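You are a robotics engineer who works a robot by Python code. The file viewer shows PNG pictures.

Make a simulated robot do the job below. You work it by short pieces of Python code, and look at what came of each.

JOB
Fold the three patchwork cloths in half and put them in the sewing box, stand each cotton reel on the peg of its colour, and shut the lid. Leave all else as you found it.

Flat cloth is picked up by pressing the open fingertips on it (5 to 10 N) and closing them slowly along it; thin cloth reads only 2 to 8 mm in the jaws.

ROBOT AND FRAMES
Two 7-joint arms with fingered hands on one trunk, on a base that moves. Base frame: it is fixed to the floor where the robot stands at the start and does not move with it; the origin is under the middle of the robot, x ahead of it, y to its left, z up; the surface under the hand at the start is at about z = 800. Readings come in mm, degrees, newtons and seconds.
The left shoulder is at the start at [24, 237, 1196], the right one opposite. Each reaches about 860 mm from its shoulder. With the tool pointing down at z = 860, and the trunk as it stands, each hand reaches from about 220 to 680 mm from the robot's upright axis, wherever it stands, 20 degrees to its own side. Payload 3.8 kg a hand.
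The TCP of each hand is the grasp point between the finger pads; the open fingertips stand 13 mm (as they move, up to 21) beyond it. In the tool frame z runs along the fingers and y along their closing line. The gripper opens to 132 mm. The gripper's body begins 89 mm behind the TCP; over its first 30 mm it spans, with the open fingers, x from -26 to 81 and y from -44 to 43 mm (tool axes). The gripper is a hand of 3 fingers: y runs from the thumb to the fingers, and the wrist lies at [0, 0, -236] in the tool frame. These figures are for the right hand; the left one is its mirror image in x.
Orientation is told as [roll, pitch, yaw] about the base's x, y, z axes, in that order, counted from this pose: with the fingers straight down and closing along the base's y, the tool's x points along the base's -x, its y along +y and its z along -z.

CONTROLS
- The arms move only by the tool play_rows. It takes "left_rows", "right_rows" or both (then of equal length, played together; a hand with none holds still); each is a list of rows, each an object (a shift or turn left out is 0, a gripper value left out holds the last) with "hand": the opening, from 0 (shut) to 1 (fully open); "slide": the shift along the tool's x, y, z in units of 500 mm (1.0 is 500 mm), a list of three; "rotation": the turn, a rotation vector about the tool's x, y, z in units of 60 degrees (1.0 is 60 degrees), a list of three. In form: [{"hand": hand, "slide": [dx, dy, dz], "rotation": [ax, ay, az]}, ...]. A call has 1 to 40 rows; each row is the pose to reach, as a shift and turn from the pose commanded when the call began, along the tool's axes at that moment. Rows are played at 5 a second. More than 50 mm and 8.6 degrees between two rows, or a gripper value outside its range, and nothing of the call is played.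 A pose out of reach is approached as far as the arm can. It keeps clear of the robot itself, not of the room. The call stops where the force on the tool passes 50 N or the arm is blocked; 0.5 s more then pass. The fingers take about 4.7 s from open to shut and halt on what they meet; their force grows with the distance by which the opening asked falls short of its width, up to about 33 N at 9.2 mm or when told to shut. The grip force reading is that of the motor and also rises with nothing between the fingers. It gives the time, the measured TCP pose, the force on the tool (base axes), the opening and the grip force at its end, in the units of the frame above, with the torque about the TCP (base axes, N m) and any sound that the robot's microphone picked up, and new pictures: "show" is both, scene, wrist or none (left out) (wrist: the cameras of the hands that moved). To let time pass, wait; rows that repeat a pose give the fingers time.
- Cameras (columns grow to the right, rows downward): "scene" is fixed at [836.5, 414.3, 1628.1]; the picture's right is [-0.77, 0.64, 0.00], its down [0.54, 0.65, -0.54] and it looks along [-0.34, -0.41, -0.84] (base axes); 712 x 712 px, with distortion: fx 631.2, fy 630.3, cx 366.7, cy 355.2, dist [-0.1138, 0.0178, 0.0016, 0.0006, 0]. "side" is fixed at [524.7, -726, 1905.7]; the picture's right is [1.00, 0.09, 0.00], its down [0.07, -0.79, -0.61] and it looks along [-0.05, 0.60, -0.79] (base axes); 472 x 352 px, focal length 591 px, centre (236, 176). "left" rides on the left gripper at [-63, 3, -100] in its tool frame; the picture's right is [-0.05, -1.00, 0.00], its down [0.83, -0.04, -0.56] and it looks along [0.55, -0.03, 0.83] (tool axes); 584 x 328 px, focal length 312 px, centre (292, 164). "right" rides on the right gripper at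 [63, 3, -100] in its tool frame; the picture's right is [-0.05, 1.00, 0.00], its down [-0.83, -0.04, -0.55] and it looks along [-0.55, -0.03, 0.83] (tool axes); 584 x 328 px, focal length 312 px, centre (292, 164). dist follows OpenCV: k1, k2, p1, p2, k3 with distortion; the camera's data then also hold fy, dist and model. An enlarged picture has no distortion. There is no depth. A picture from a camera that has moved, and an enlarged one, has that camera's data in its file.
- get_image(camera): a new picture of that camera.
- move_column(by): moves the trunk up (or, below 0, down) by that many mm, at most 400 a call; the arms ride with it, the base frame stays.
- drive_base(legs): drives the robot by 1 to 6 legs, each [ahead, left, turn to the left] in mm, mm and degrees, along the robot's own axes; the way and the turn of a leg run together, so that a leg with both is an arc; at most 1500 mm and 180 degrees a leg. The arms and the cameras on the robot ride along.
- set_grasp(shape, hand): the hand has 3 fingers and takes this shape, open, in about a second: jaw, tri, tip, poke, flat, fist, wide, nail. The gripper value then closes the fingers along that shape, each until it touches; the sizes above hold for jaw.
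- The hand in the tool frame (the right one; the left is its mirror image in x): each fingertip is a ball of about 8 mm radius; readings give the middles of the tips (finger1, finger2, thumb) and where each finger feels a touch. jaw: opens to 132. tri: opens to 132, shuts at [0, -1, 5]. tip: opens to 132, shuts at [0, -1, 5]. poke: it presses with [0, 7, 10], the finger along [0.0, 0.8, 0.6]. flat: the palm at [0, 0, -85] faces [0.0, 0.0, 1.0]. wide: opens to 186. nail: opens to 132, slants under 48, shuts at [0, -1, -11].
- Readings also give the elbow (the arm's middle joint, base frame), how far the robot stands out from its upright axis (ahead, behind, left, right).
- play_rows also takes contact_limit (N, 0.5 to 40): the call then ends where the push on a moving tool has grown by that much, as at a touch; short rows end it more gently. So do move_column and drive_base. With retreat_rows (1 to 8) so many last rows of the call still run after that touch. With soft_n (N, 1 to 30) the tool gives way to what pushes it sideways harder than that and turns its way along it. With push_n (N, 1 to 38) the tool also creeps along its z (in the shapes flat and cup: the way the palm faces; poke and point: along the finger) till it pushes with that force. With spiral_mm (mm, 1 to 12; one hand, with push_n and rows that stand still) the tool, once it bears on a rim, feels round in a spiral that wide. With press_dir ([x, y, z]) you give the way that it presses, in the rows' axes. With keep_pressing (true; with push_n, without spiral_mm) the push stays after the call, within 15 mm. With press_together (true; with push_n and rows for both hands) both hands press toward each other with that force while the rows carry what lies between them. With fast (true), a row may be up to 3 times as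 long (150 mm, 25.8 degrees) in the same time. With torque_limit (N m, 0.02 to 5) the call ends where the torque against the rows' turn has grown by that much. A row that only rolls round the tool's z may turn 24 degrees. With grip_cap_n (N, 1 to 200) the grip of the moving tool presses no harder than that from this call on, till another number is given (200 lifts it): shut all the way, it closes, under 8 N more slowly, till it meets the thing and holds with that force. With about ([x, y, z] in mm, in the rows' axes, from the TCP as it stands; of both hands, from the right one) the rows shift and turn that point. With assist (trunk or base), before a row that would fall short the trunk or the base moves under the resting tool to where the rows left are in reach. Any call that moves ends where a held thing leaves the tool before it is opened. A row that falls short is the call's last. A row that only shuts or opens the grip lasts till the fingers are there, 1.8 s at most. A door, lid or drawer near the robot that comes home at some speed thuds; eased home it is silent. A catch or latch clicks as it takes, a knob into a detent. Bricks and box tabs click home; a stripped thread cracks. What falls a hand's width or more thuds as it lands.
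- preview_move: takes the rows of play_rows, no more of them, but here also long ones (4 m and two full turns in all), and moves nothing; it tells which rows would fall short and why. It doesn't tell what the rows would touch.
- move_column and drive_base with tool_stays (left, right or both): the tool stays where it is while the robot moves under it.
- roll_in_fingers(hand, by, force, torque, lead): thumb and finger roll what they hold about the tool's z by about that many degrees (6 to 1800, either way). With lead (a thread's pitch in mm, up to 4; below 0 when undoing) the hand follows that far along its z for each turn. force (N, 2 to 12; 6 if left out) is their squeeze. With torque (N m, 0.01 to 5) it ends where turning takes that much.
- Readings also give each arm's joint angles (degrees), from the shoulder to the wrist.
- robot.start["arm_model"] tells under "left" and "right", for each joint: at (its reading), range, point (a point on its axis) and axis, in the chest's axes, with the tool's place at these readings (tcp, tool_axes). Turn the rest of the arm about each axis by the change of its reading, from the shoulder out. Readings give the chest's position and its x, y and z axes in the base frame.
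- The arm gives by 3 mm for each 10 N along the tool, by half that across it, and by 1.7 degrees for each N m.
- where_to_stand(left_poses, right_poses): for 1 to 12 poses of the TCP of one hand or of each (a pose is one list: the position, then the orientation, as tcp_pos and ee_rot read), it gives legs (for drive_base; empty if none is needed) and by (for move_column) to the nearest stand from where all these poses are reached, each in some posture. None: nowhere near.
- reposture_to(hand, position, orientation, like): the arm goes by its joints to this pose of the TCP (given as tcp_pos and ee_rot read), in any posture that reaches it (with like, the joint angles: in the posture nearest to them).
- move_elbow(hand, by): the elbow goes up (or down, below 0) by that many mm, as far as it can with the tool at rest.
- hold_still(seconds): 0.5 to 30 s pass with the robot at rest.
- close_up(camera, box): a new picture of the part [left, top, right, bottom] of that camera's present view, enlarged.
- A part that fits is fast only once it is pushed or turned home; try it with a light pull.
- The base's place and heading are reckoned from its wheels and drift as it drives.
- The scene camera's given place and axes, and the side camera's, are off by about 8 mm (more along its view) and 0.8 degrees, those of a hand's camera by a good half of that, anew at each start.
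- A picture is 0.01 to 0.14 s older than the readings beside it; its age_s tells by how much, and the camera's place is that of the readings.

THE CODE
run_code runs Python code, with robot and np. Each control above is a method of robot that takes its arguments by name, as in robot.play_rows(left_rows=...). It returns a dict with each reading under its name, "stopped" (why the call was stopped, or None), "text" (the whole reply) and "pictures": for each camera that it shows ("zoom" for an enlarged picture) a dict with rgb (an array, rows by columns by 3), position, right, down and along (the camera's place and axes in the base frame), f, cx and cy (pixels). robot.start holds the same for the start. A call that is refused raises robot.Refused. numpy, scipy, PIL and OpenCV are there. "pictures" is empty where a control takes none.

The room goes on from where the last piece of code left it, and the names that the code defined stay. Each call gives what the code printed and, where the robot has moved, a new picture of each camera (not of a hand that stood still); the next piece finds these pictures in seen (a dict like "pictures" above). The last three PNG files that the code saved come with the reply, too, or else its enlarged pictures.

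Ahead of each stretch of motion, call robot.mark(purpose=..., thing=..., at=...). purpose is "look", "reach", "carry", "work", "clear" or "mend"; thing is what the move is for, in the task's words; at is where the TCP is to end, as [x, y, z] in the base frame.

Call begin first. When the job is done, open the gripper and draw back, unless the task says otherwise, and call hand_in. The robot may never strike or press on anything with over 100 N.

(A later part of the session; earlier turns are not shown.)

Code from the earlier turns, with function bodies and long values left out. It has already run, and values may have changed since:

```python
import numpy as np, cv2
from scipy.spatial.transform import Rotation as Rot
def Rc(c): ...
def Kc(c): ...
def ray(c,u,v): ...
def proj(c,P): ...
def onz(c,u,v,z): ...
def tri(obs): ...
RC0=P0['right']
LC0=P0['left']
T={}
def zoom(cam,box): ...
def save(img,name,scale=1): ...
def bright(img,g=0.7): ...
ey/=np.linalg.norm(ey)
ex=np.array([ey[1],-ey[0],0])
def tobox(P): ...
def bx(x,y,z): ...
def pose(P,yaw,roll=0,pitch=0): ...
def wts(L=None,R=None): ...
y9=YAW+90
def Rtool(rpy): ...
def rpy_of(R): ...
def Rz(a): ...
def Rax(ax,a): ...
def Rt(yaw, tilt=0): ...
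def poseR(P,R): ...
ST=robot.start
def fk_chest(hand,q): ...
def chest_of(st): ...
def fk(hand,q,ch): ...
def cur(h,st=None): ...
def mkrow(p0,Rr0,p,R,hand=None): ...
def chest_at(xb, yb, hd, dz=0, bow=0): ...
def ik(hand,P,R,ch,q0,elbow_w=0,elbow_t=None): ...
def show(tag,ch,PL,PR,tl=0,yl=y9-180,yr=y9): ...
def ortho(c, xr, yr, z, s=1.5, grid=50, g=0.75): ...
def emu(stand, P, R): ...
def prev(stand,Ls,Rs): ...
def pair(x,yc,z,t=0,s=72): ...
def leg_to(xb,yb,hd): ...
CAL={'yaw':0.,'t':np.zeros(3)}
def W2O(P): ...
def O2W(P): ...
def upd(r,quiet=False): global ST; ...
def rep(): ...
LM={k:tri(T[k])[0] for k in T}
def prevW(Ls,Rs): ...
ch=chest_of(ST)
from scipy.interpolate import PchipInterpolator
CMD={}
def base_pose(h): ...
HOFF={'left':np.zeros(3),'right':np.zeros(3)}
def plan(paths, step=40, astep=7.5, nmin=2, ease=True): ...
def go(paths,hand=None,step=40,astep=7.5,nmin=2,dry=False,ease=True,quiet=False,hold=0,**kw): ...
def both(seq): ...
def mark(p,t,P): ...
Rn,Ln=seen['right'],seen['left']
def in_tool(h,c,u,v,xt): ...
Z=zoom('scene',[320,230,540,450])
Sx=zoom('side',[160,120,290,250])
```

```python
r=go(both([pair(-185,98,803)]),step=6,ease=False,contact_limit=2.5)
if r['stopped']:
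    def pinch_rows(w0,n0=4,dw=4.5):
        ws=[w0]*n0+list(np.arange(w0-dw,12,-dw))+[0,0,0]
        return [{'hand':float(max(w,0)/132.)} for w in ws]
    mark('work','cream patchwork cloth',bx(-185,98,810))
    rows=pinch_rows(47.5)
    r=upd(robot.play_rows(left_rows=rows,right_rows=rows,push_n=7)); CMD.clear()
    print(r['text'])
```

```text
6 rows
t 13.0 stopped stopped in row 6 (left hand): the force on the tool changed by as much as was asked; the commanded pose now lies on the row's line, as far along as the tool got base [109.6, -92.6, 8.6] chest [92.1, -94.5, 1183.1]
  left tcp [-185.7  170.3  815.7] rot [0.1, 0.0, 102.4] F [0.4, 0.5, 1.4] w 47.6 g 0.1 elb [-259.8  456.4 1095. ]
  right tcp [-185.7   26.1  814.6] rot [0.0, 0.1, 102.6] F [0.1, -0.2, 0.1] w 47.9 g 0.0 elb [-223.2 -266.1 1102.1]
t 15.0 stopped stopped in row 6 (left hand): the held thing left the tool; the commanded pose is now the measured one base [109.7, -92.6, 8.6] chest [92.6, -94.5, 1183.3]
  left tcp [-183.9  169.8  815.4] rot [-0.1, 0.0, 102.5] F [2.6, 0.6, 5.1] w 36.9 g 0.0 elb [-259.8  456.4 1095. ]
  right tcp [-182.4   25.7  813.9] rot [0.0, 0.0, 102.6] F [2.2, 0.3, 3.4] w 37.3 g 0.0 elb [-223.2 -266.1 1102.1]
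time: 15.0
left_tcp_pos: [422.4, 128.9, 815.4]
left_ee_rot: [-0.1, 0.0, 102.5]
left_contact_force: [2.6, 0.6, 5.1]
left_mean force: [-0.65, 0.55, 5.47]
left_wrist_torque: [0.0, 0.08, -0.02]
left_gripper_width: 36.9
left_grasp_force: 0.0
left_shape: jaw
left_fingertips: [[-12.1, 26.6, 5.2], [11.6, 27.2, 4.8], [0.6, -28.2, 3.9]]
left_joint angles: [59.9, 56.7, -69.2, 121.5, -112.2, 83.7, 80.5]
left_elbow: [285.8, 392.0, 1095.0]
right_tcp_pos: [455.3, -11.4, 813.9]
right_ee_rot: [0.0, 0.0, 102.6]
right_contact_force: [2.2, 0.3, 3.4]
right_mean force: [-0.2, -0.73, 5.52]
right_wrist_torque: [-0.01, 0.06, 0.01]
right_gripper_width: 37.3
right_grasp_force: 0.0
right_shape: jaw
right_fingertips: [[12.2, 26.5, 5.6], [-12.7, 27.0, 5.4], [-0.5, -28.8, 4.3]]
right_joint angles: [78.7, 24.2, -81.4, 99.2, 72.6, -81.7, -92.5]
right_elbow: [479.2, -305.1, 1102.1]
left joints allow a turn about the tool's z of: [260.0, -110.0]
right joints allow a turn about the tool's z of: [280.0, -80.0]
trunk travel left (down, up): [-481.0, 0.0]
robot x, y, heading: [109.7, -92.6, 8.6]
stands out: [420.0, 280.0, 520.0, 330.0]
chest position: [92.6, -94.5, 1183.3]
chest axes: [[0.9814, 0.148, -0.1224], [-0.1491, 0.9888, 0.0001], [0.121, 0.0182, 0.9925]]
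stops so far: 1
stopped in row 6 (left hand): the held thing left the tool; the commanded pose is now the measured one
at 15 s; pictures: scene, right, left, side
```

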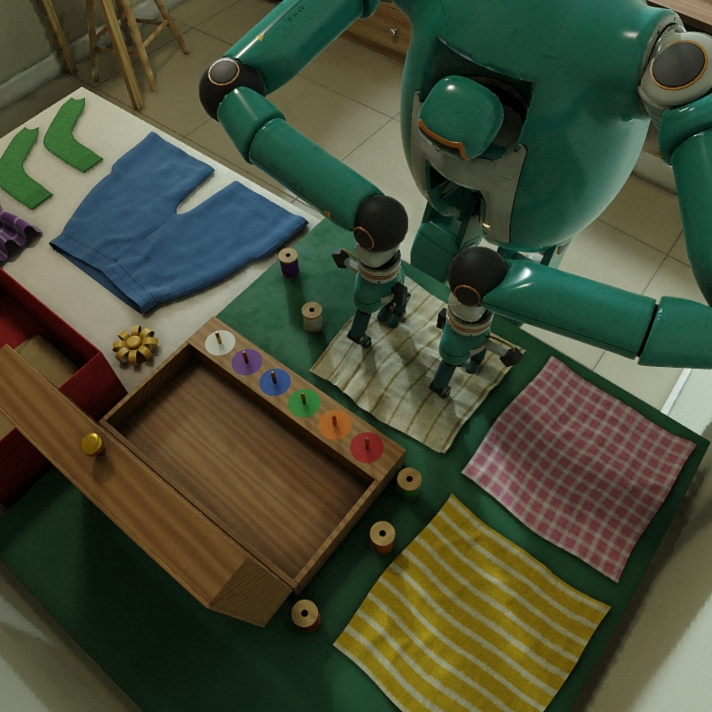

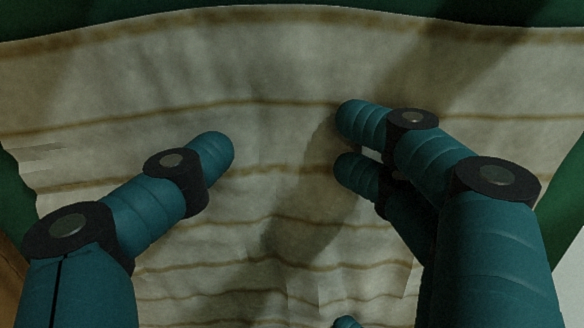

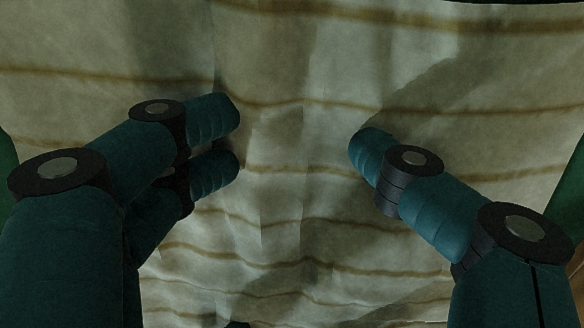

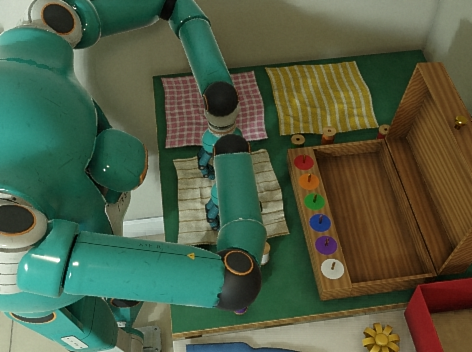

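```python
rows=pinch_rows(37,n0=1,dw=4)
r=upd(robot.play_rows(left_rows=rows,right_rows=rows,push_n=7)); CMD.clear()
print(ST['left_fingertips'],ST['right_fingertips'])
Z=zoom('scene',[300,240,540,480]); save(bright(Z['rgb']),'a.png')
```

```text
t 16.9 stopped stopped in row 3 (right hand): the held thing left the tool; the commanded pose is now the measured one base [109.7, -92.6, 8.6] chest [92.6, -94.5, 1183.3]
  left tcp [-182.4  170.   815.1] rot [-0.1, 0.0, 102.5] F [2.9, 1.0, 4.9] w 29.9 g 0.0 elb [-259.8  456.4 1095. ]
  right tcp [-183.    25.5  812.8] rot [-0.1, 0.0, 102.6] F [1.1, 0.2, 2.7] w 28.4 g 0.1 elb [-224.3 -265.8 1101.2]
  >> left_touch: [-, -, [4.2, -28.0, 14.2]]
[[-11.9, 21.5, 4.7], [12.1, 21.2, 5.4], [0.2, -24.7, 4.3]] [[12.4, 19.1, 4.2], [-11.8, 19.5, 3.8], [0.4, -22.5, 2.8]]
at 17 s; pictures: scene, right, left, side, a.png
```

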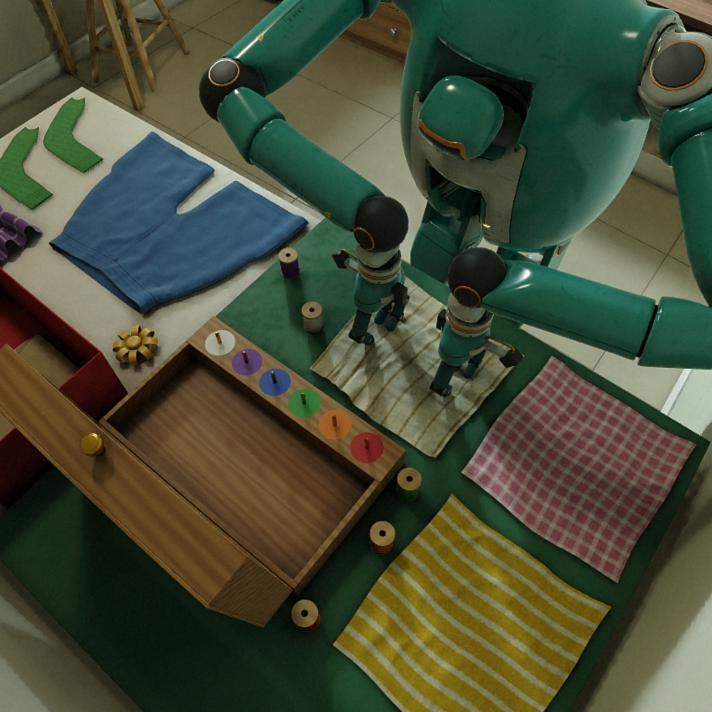

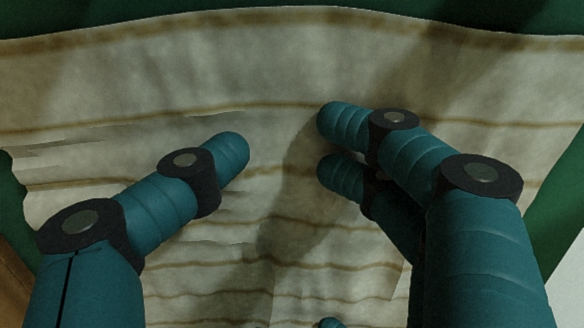

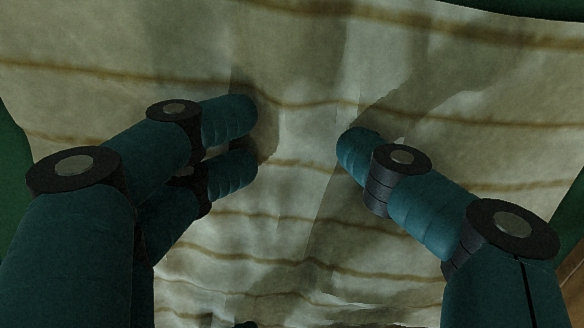

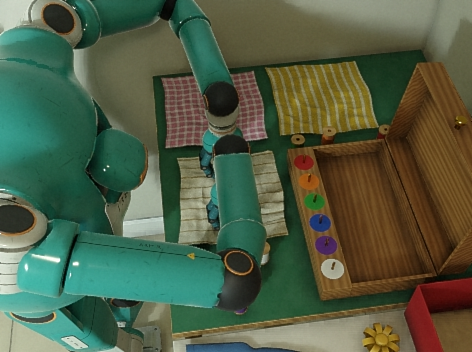

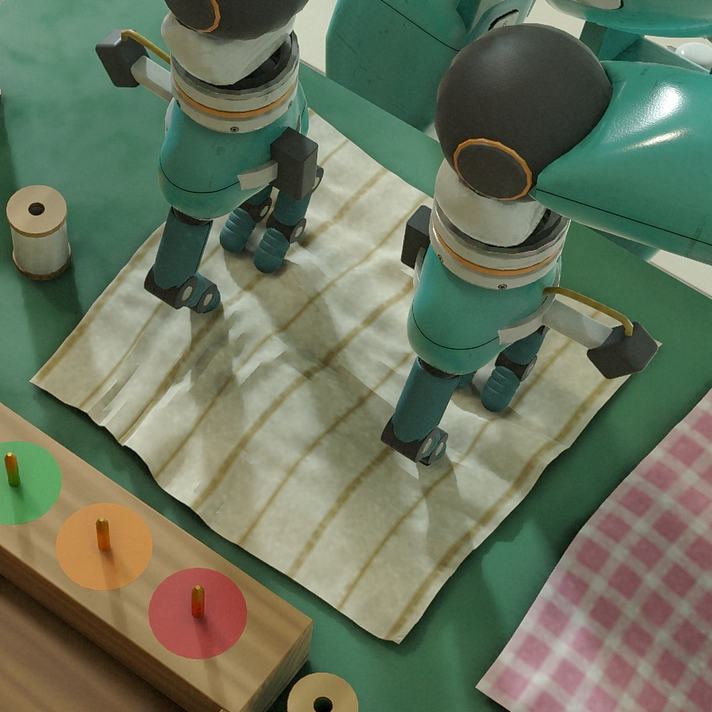

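```python
def finish_pinch(push=7,maxn=6):
    for i in range(maxn):
        w=max(ST['left_gripper_width'],ST['right_gripper_width'])
        ws=list(np.arange(w-5,10,-5))+[0,0,0]
        rows=[{'hand':float(x/132.)} for x in ws]
        r=upd(robot.play_rows(left_rows=rows,right_rows=rows,push_n=push)); CMD.clear()
        if not r['stopped'] or 'left the tool' not in r['stopped']: break
finish_pinch()
print(ST['left_fingertips'],ST['right_fingertips'])
Z=zoom('scene',[300,240,540,480]); save(bright(Z['rgb']),'a.png'); save(ortho(seen['side'],(-350,0),(-100,300),796,2),'b.png')
```

```text
t 18.1 stopped stopped in row 2 (right hand): the held thing left the tool; the commanded pose is now the measured one base [109.6, -92.6, 8.6] chest [92.2, -94.5, 1183.3]
  left tcp [-183.6  170.   812.4] rot [0.0, 0.0, 102.5] F [0.4, -0.7, 0.9] w 13.2 g 18.9 elb [-259.8  455.4 1094. ]
  right tcp [-183.2   26.4  812.6] rot [-0.2, 0.0, 102.6] F [1.1, 0.4, 4.6] w 16.9 g 0.1 elb [-224.3 -265.8 1101.2]
  >> right_touch: [-, -, [1.3, -18.0, 13.7]]
t 24.8 stopped None base [109.6, -92.6, 8.6] chest [91.0, -95.1, 1183.1]
  left tcp [-184.3  169.7  814.3] rot [-0.1, 0.1, 102.5] F [-0.1, 1.1, 7.4] w 0.0 g 33.3 elb [-259.5  456.4 1094.1]
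  right tcp [-186.    25.7  807.1] rot [-0.1, 0.0, 102.6] F [-2.7, -2.6, 8.4] w 0.0 g 32.9 elb [-225.2 -265.7 1098.1]
[[-12.1, 2.4, 4.1], [11.7, 4.4, 3.7], [0.2, -7.4, 3.1]] [[11.3, -7.3, -1.8], [-12.4, -6.7, -0.4], [0.4, 8.7, -3.9]]
at 25 s; pictures: scene, right, left, side, a.png, b.png
```

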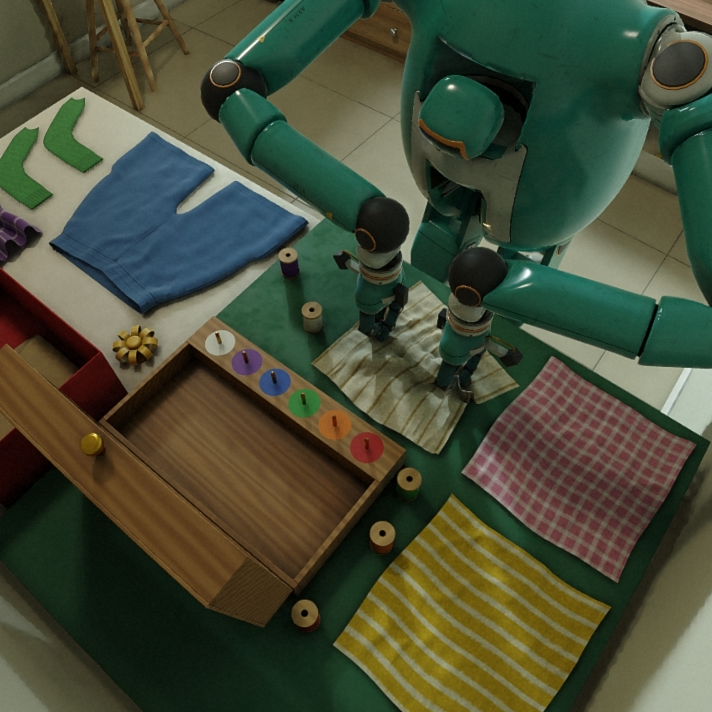

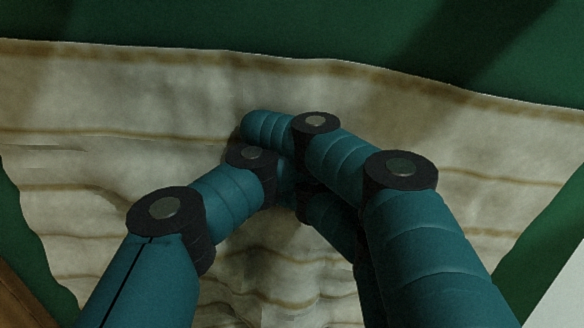

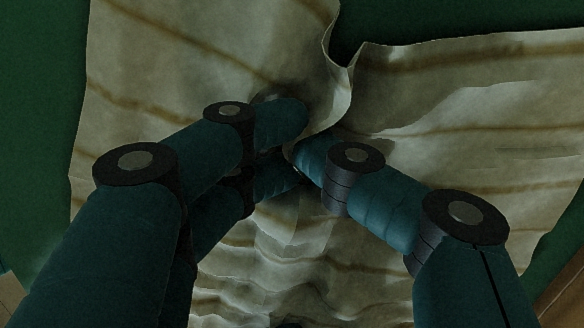

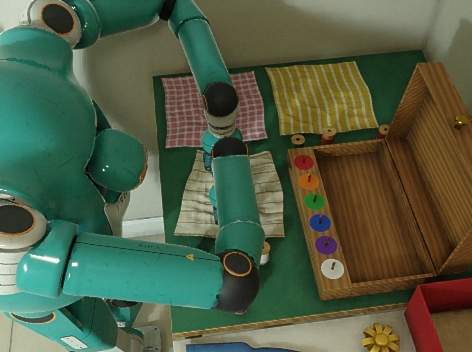

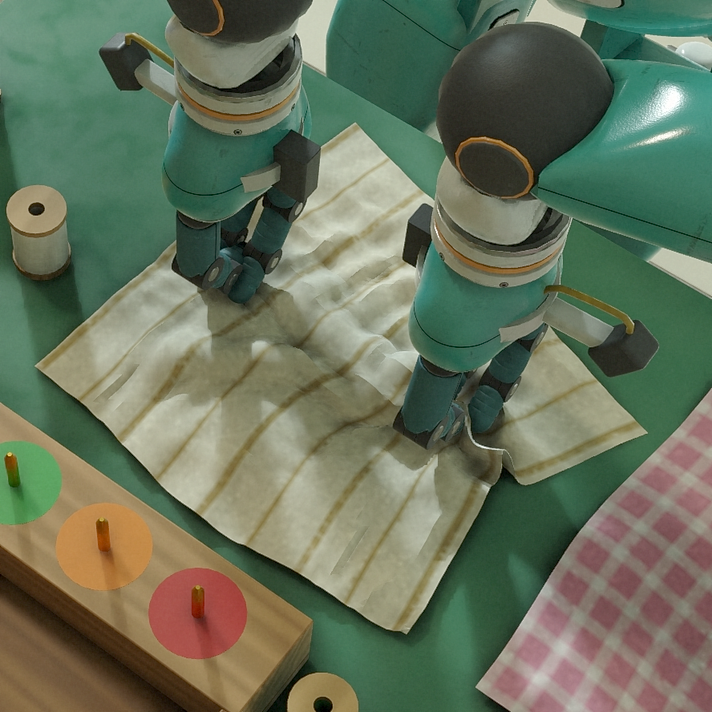

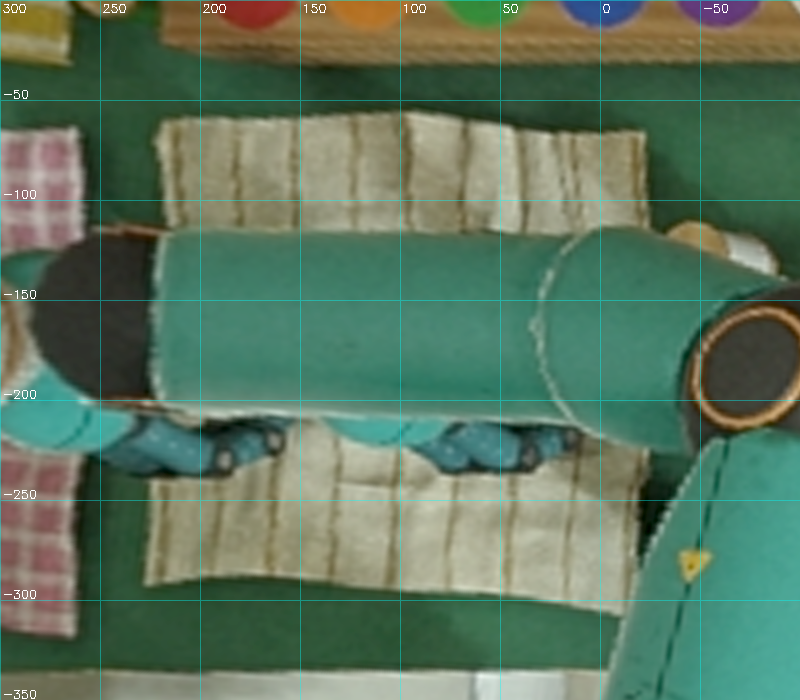

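```python
save(ortho(seen['side'],(-350,0),(-100,300),796,2),'a.png'); save(ortho(seen['scene'],(-350,0),(-100,300),796,2),'b.png')
zl=zoom('left',[170,0,430,260]); zr=zoom('right',[170,40,430,300])
save(bright(np.vstack([zl['rgb'],zr['rgb']]),0.55),'c.png',1.5)
print(ST['text'])
```

```text
time: 24.8
left_tcp_pos: [422.0, 128.7, 814.3]
left_ee_rot: [-0.1, 0.1, 102.5]
left_contact_force: [-0.1, 1.1, 7.4]
left_mean force: [-0.87, 0.65, 7.26]
left_wrist_torque: [-0.03, 0.03, 0.0]
left_gripper_width: 0.0
left_grasp_force: 33.3
left_shape: jaw
left_fingertips: [[-12.1, 2.4, 4.1], [11.7, 4.4, 3.7], [0.2, -7.4, 3.1]]
left_joint angles: [59.6, 56.5, -69.1, 121.2, -112.3, 83.6, 80.3]
left_elbow: [286.0, 392.1, 1094.1]
right_tcp_pos: [451.8, -12.2, 807.1]
right_ee_rot: [-0.1, 0.0, 102.6]
right_contact_force: [-2.7, -2.6, 8.4]
right_mean force: [-0.02, -0.66, 3.01]
right_wrist_torque: [0.06, -0.03, 0.01]
right_gripper_width: 0.0
right_grasp_force: 32.9
right_shape: jaw
right_fingertips: [[11.3, -7.3, -1.8], [-12.4, -6.7, -0.4], [0.4, 8.7, -3.9]]
right_joint angles: [78.0, 24.0, -81.9, 99.1, 71.8, -81.3, -92.3]
right_elbow: [477.1, -305.1, 1098.1]
left joints allow a turn about the tool's z of: [260.0, -110.0]
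right joints allow a turn about the tool's z of: [290.0, -80.0]
trunk travel left (down, up): [-481.0, 1.0]
robot x, y, heading: [109.6, -92.6, 8.6]
stands out: [420.0, 280.0, 520.0, 330.0]
chest position: [91.0, -95.1, 1183.1]
chest axes: [[0.9815, 0.148, -0.1213], [-0.1491, 0.9888, 0.0002], [0.1199, 0.0179, 0.9926]]
stops so far: 1
at 28 s; pictures: a.png, b.png, c.png
```

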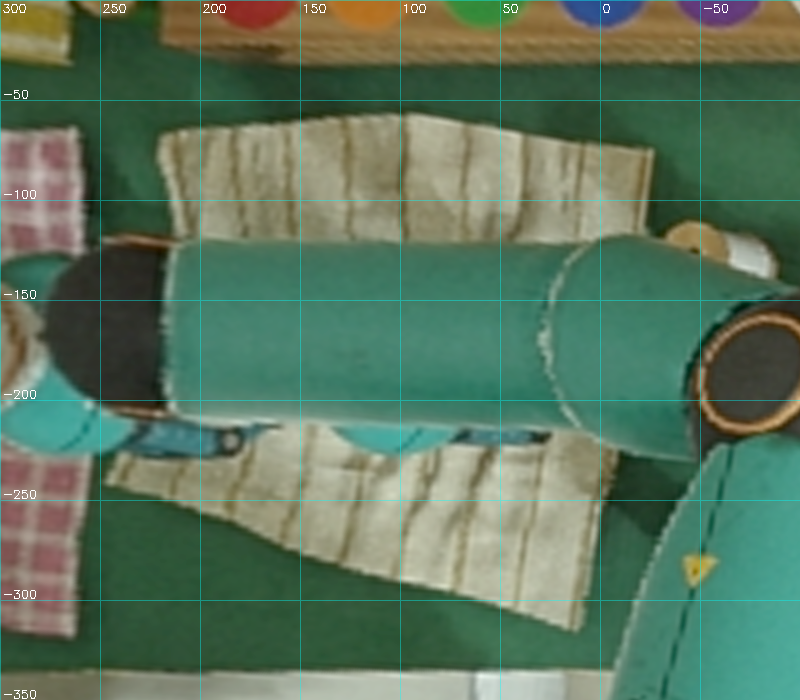

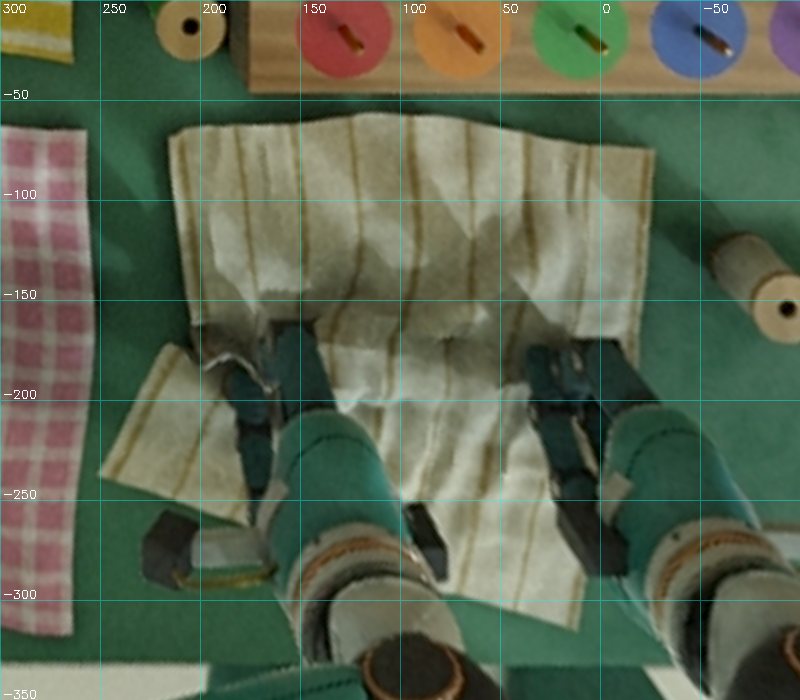

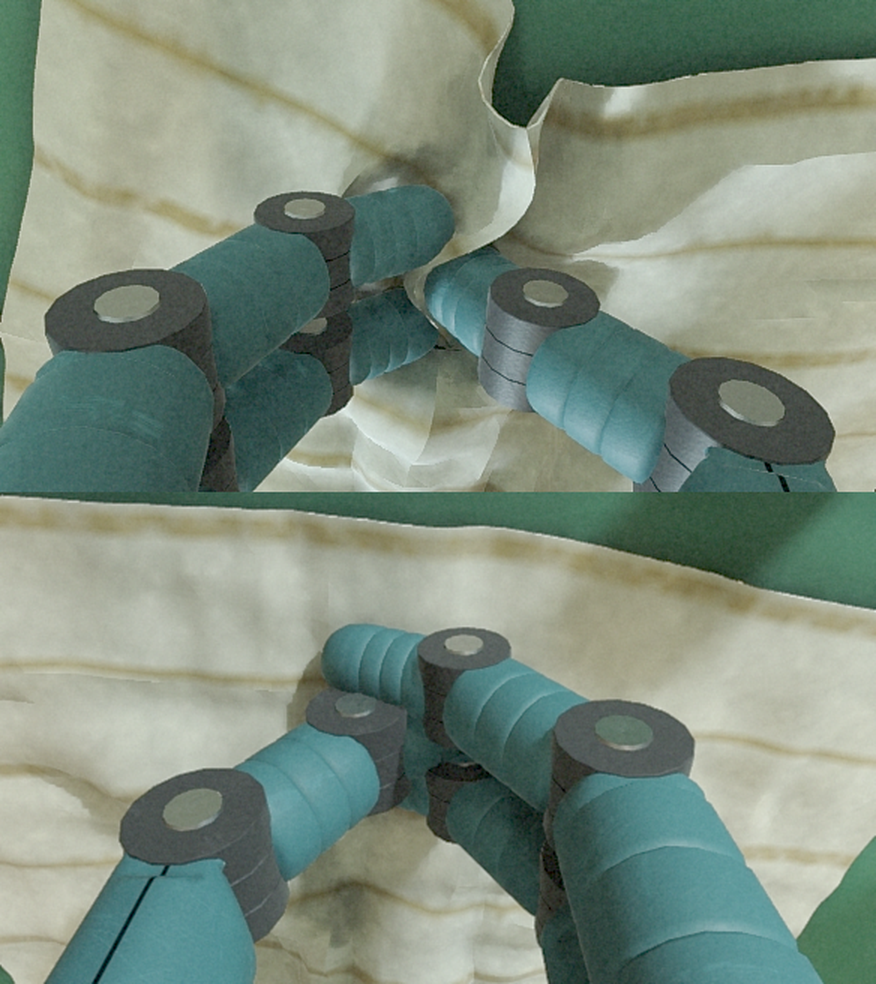

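```python
mark('mend','cream patchwork cloth',bx(-184,98,815))
def open_rows(w1,dw=6):
    return list(np.arange(14,w1,dw))+[w1,w1]
ws=open_rows(84)
L=[{'hand':float(w/132)} for w in ws]
Rr_=[{'hand':float(w/132),'slide':[0,0,float(-min(12,5*(i+1))/500)]} for i,w in enumerate(ws)]
L=[{'hand':float(w/132),'slide':[0,0,float(-0.8/500)]} for i,w in enumerate(ws)]
r=upd(robot.play_rows(left_rows=L,right_rows=Rr_)); CMD.clear()
print(ST['left_fingertips'],ST['right_fingertips'])
def fresh(cam): return robot.get_image(camera=cam)['pictures'][cam]
save(ortho(fresh('side'),(-350,0),(-100,300),796,2),'a.png'); save(ortho(fresh('scene'),(-350,0),(-100,300),796,2),'b.png')
```

```text
t 37.0 stopped None base [109.6, -92.6, 8.6] chest [92.0, -94.9, 1183.5]
  left tcp [-182.8  169.3  815. ] rot [0.3, 0.2, 102.6] F [1.5, 0.0, 7.0] w 85.8 g 9.6 elb [-259.5  456.4 1094.1]
  right tcp [-184.5   25.8  816.5] rot [0.0, 0.0, 102.6] F [0.1, -0.4, -0.1] w 81.8 g 0.3 elb [-223.5 -266.  1103.1]
[[-11.5, 49.0, 5.7], [12.0, 53.6, 4.4], [-0.3, -50.1, 4.4]] [[11.8, 50.7, 4.6], [-12.4, 49.5, 5.0], [0.3, -51.4, 4.7]]
at 38 s; pictures: scene, right, left, side, a.png, b.png
```

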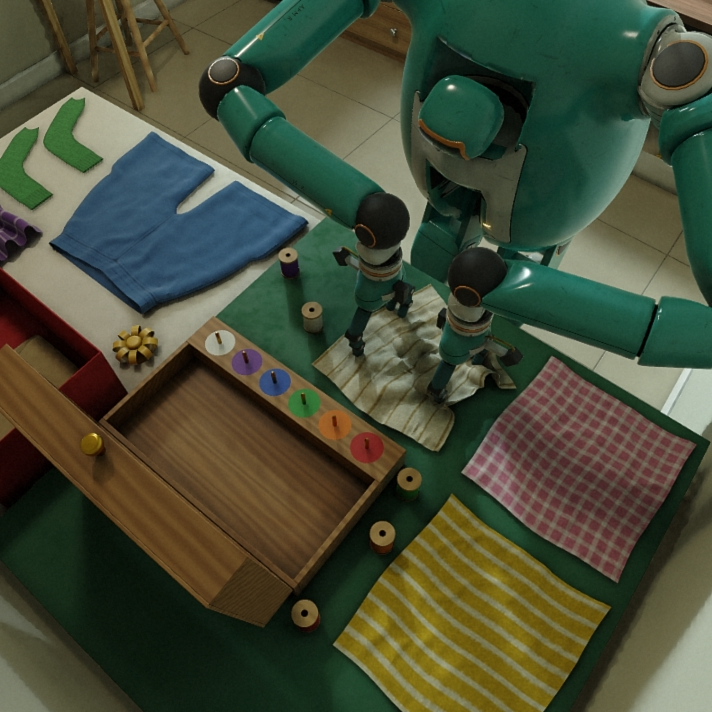

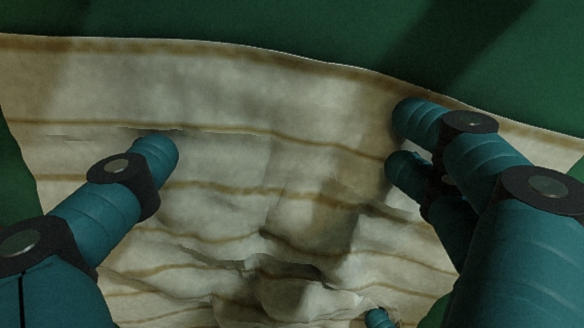

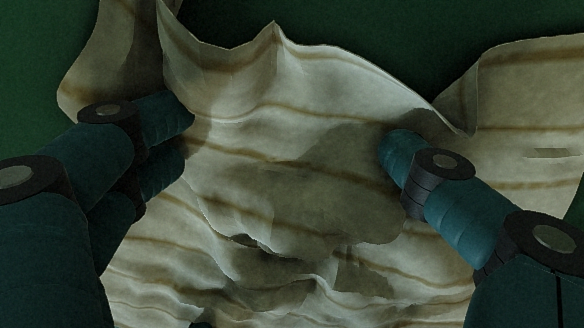

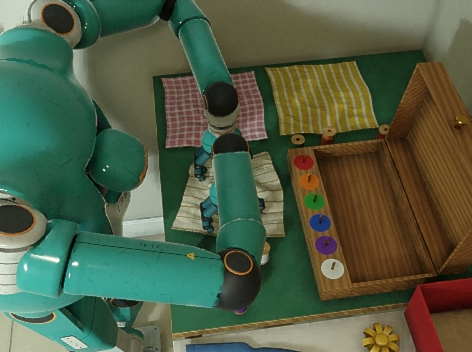

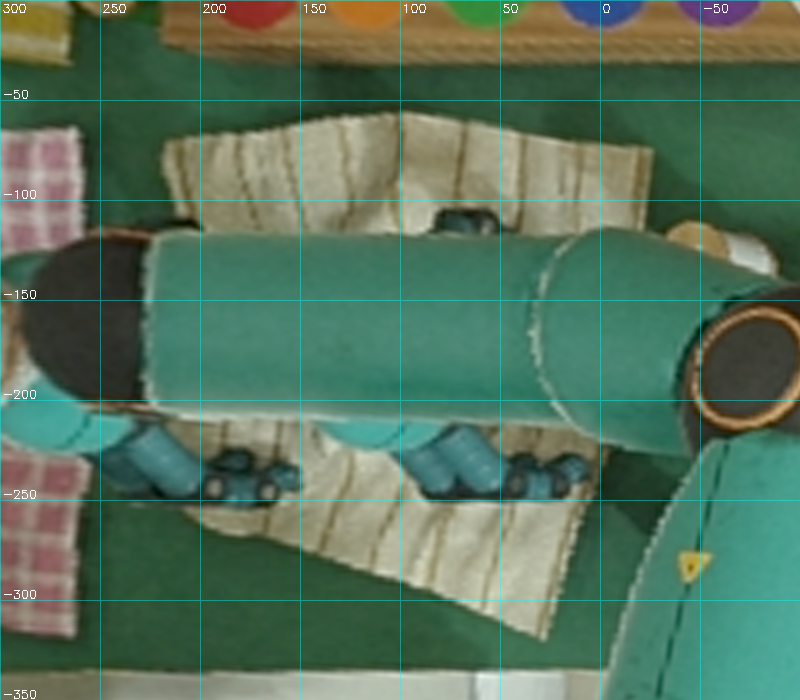

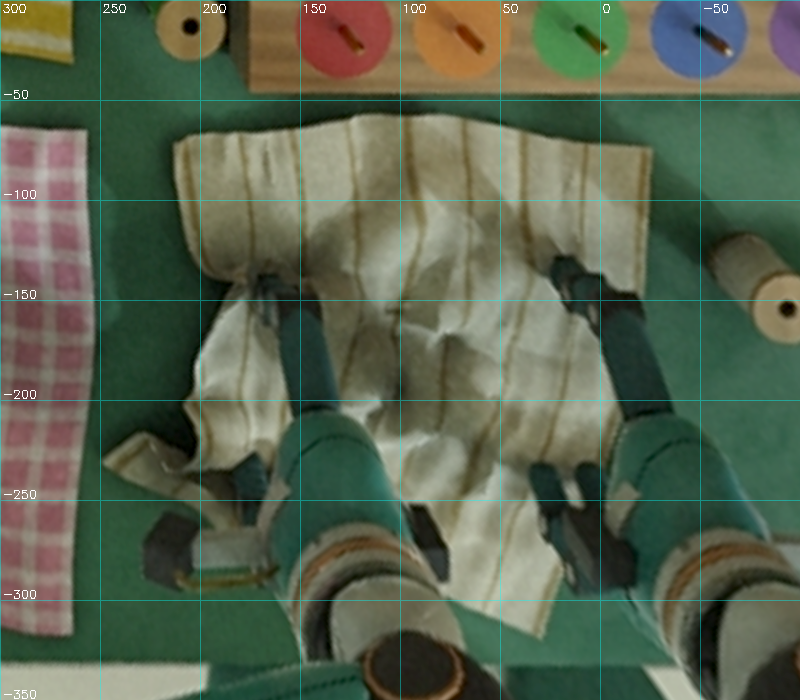

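```python
mark('mend','cream patchwork cloth',bx(-218,172,815))
p0,Rr0=cur('left'); p1,Rr1=cur('right')
n=8
L=[mkrow(p0,Rr0,p0+(-36*ex+2*ey)*(i+1)/n+np.array([0,0,-0.5]),Rr0) for i in range(n)]
Rr_=[mkrow(p1,Rr1,p1+np.array([0,0,14.])*min(1,(i+1)/2),Rr1) for i in range(n)]
r=upd(robot.play_rows(left_rows=L,right_rows=Rr_)); CMD.clear()
save(ortho(fresh('side'),(-350,0),(-100,300),796,2),'a.png'); save(ortho(fresh('scene'),(-350,0),(-100,300),796,2),'b.png')
```

```text
t 39.8 stopped None base [109.6, -92.6, 8.6] chest [92.2, -94.9, 1183.5]
  left tcp [-216.4  170.4  814.9] rot [-0.3, 0.2, 102.6] F [5.2, 0.4, 9.5] w 48.6 g 1.3 elb [-268.2  463.4 1090. ]
  right tcp [-184.4   26.   830.2] rot [0.0, 0.0, 102.6] F [0.1, -0.1, 0.0] w 81.8 g 0.0 elb [-221.5 -267.5 1109.9]
at 40 s; pictures: scene, right, left, side, a.png, b.png
```

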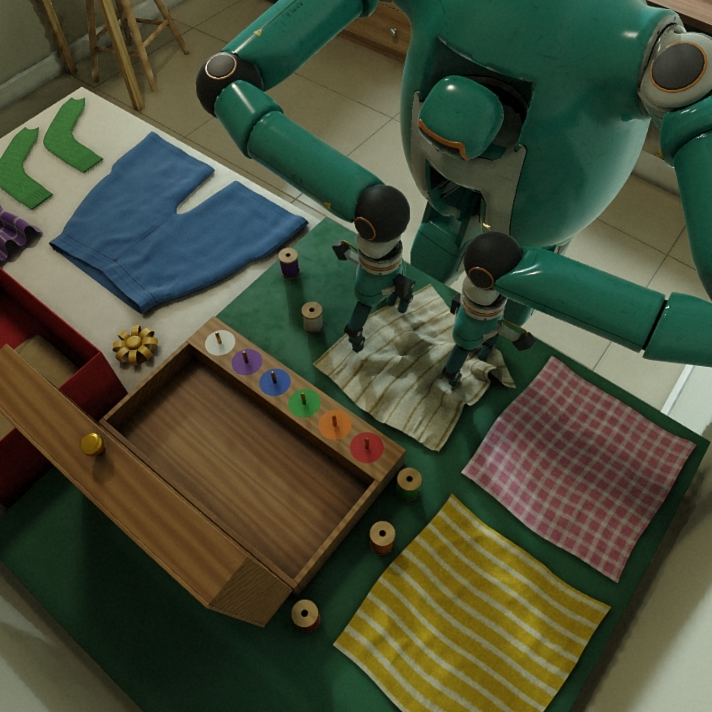

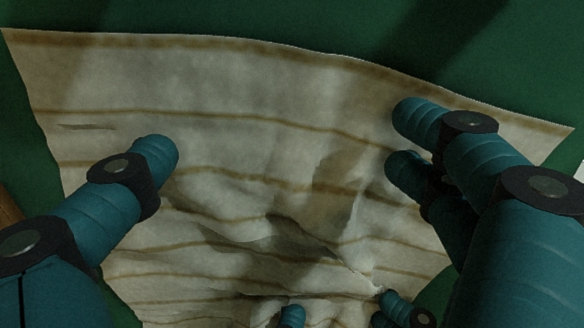

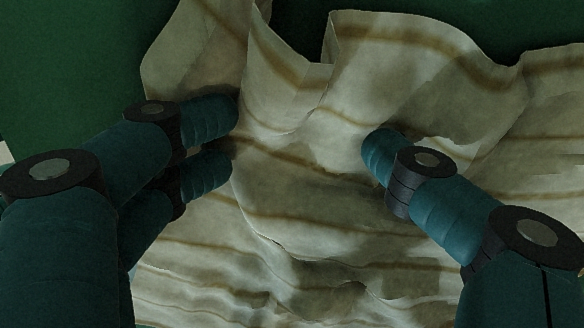

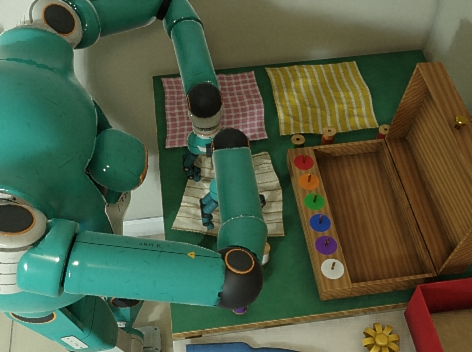

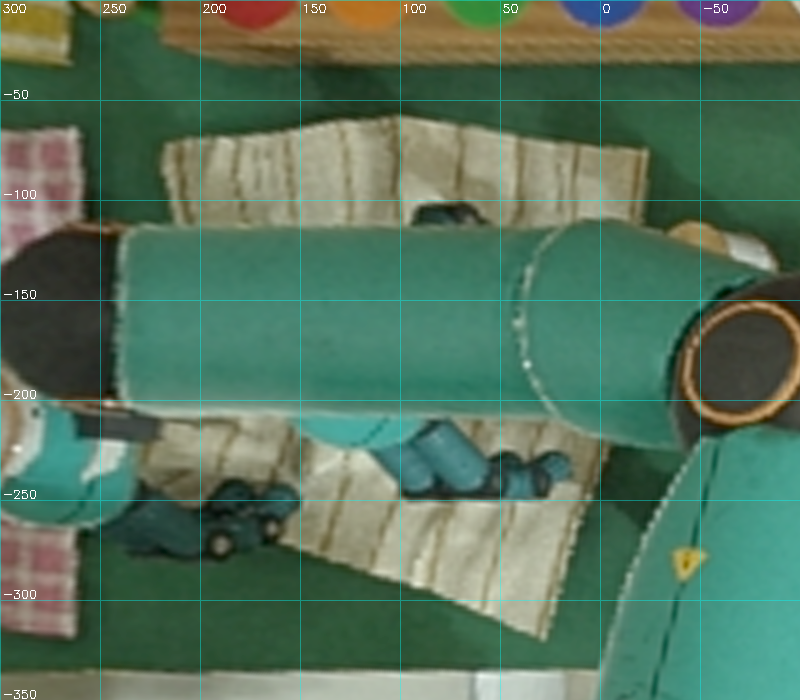

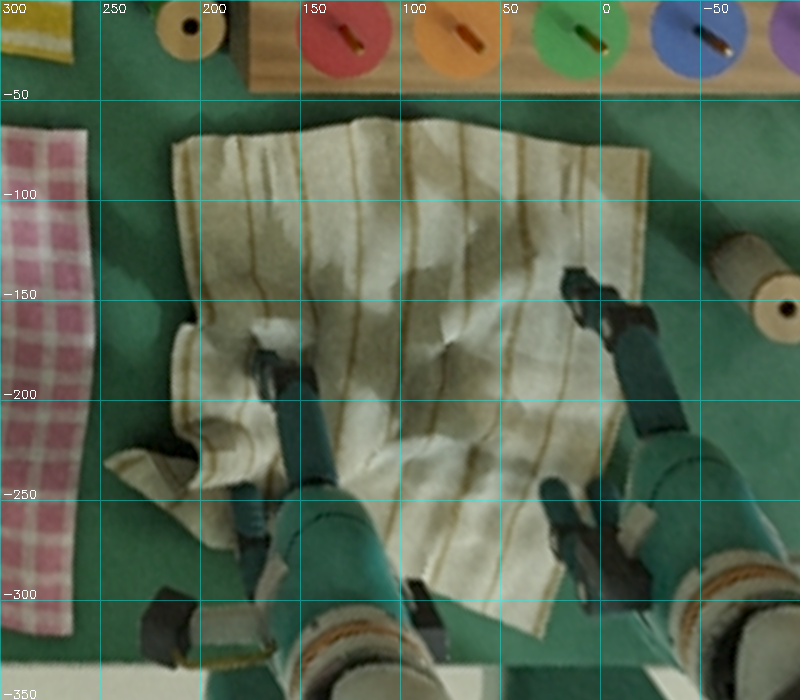

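```python
mark('mend','cream patchwork cloth',bx(-238,171,815))
p0,Rr0=cur('left'); n=9
L=[mkrow(p0,Rr0,p0+(-23*ex)*(i+1)/n+np.array([0,0,0.]),Rr0,(48.6+44*(i+1)/n)/132) for i in range(n)]
r=upd(robot.play_rows(left_rows=L)); CMD.clear(); print(ST['left_fingertips'])
save(ortho(fresh('side'),(-350,0),(-100,300),796,2),'a.png'); save(ortho(fresh('scene'),(-350,0),(-100,300),796,2),'b.png')
```

```text
t 42.0 stopped None base [109.6, -92.6, 8.6] chest [92.1, -94.8, 1183.5]
  left tcp [-241.5  171.2  815.2] rot [0.4, 0.0, 102.5] F [2.0, 0.2, 6.9] w 94.7 g 7.1 elb [-272.8  466.5 1085. ]
  right tcp [-184.5   26.   830.6] rot [0.0, 0.1, 102.6] F [0.1, -0.1, -0.1] w 81.8 g 0.0 elb [-221.5 -267.5 1109.9]
[[-12.1, 49.1, 5.0], [12.7, 59.9, 4.5], [0.5, -54.8, 3.4]]
at 43 s; pictures: scene, left, side, a.png, b.png
```

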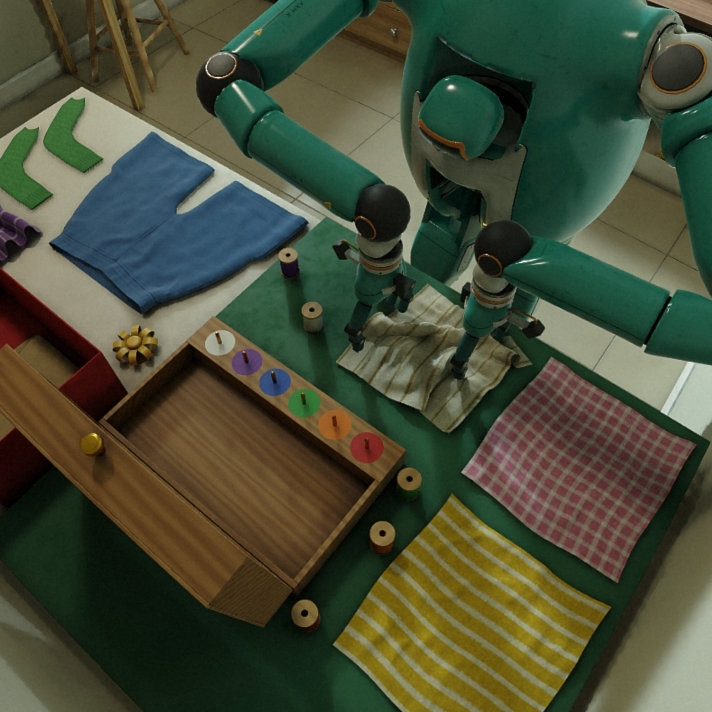

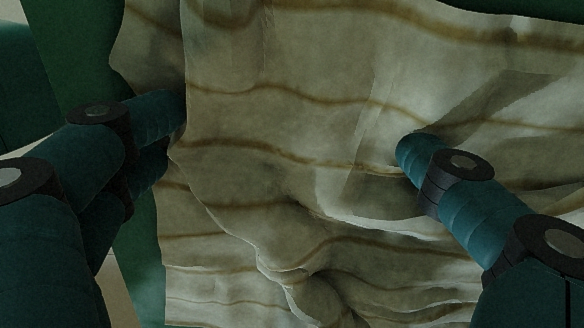

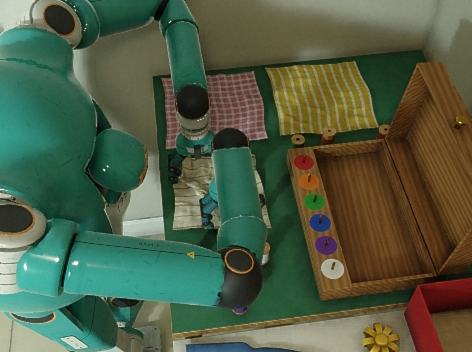

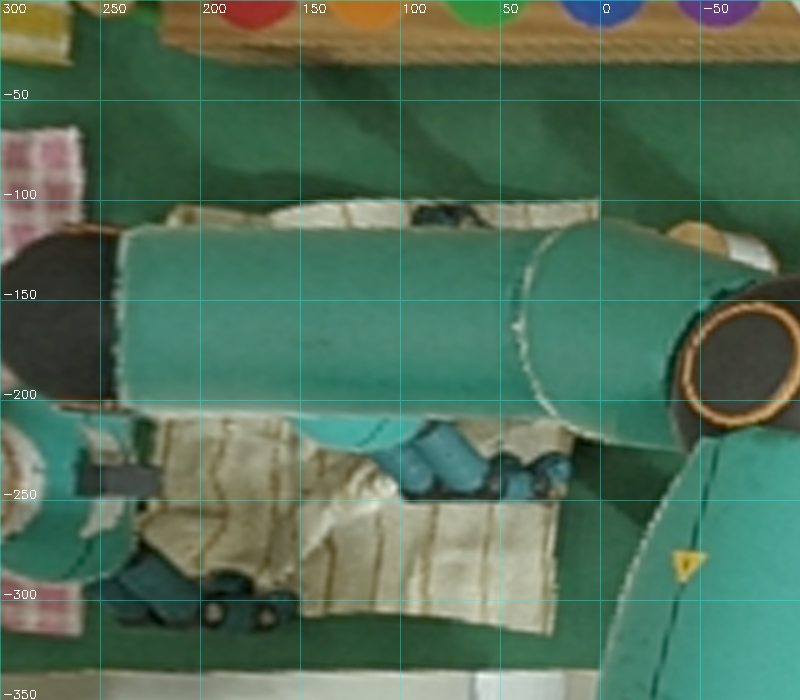

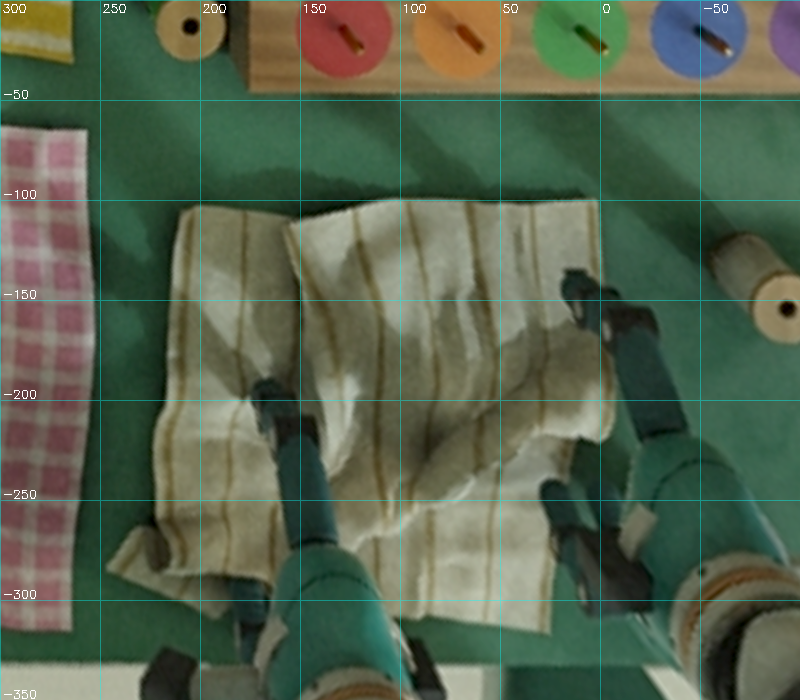

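```python
print(ST['left_wrist_torque'],ST['left_contact_force'])
mark('mend','cream patchwork cloth',bx(-228,178,840))
r=go({'left':[(bx(-241,171,832),Rt(y9,0)),(bx(-236,174,848),Rt(y9,-0.5)),(bx(-228,180,850),Rt(y9,-1.2))],
      'right':[(bx(-186,27,840),Rt(y9,0)),(bx(-198,36,850),Rt(y9,-0.5)),(bx(-210,45,850),Rt(y9,-1.2))]},hand={'left':76/132,'right':76/132},step=9)
print(ST['left_fingertips'],ST['right_fingertips'])
save(ortho(fresh('left'),(-350,-50),(-50,300),799,2),'a.png'); save(ortho(fresh('right'),(-350,-50),(-50,300),799,2),'b.png'); save(ortho(fresh('scene'),(-350,-50),(-50,300),796,2),'c.png')
```

```text
[0.0, 0.38, -0.02] [2.0, 0.2, 6.9]
8 rows
t 44.1 stopped stopped in row 6 (left hand): the held thing left the tool; the commanded pose is now the measured one base [109.6, -92.6, 8.6] chest [92.0, -94.6, 1183.5]
  left tcp [-237.9  175.1  844.5] rot [0.0, 0.0, 102.5] F [0.3, 0.0, -0.2] w 65.5 g 0.1 elb [-269.4  472.  1101.8]
  right tcp [-198.5   36.   850.4] rot [0.5, 0.0, 102.6] F [0.2, 0.0, 0.2] w 75.2 g 0.2 elb [-218. -261. 1118.]
[[-11.8, 40.1, 6.1], [12.0, 40.9, 5.4], [0.8, -42.3, 4.2]] [[12.1, 46.6, 5.0], [-11.7, 46.1, 5.4], [-0.2, -46.9, 3.5]]
at 44 s; pictures: scene, right, left, side, a.png, b.png, c.png
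```

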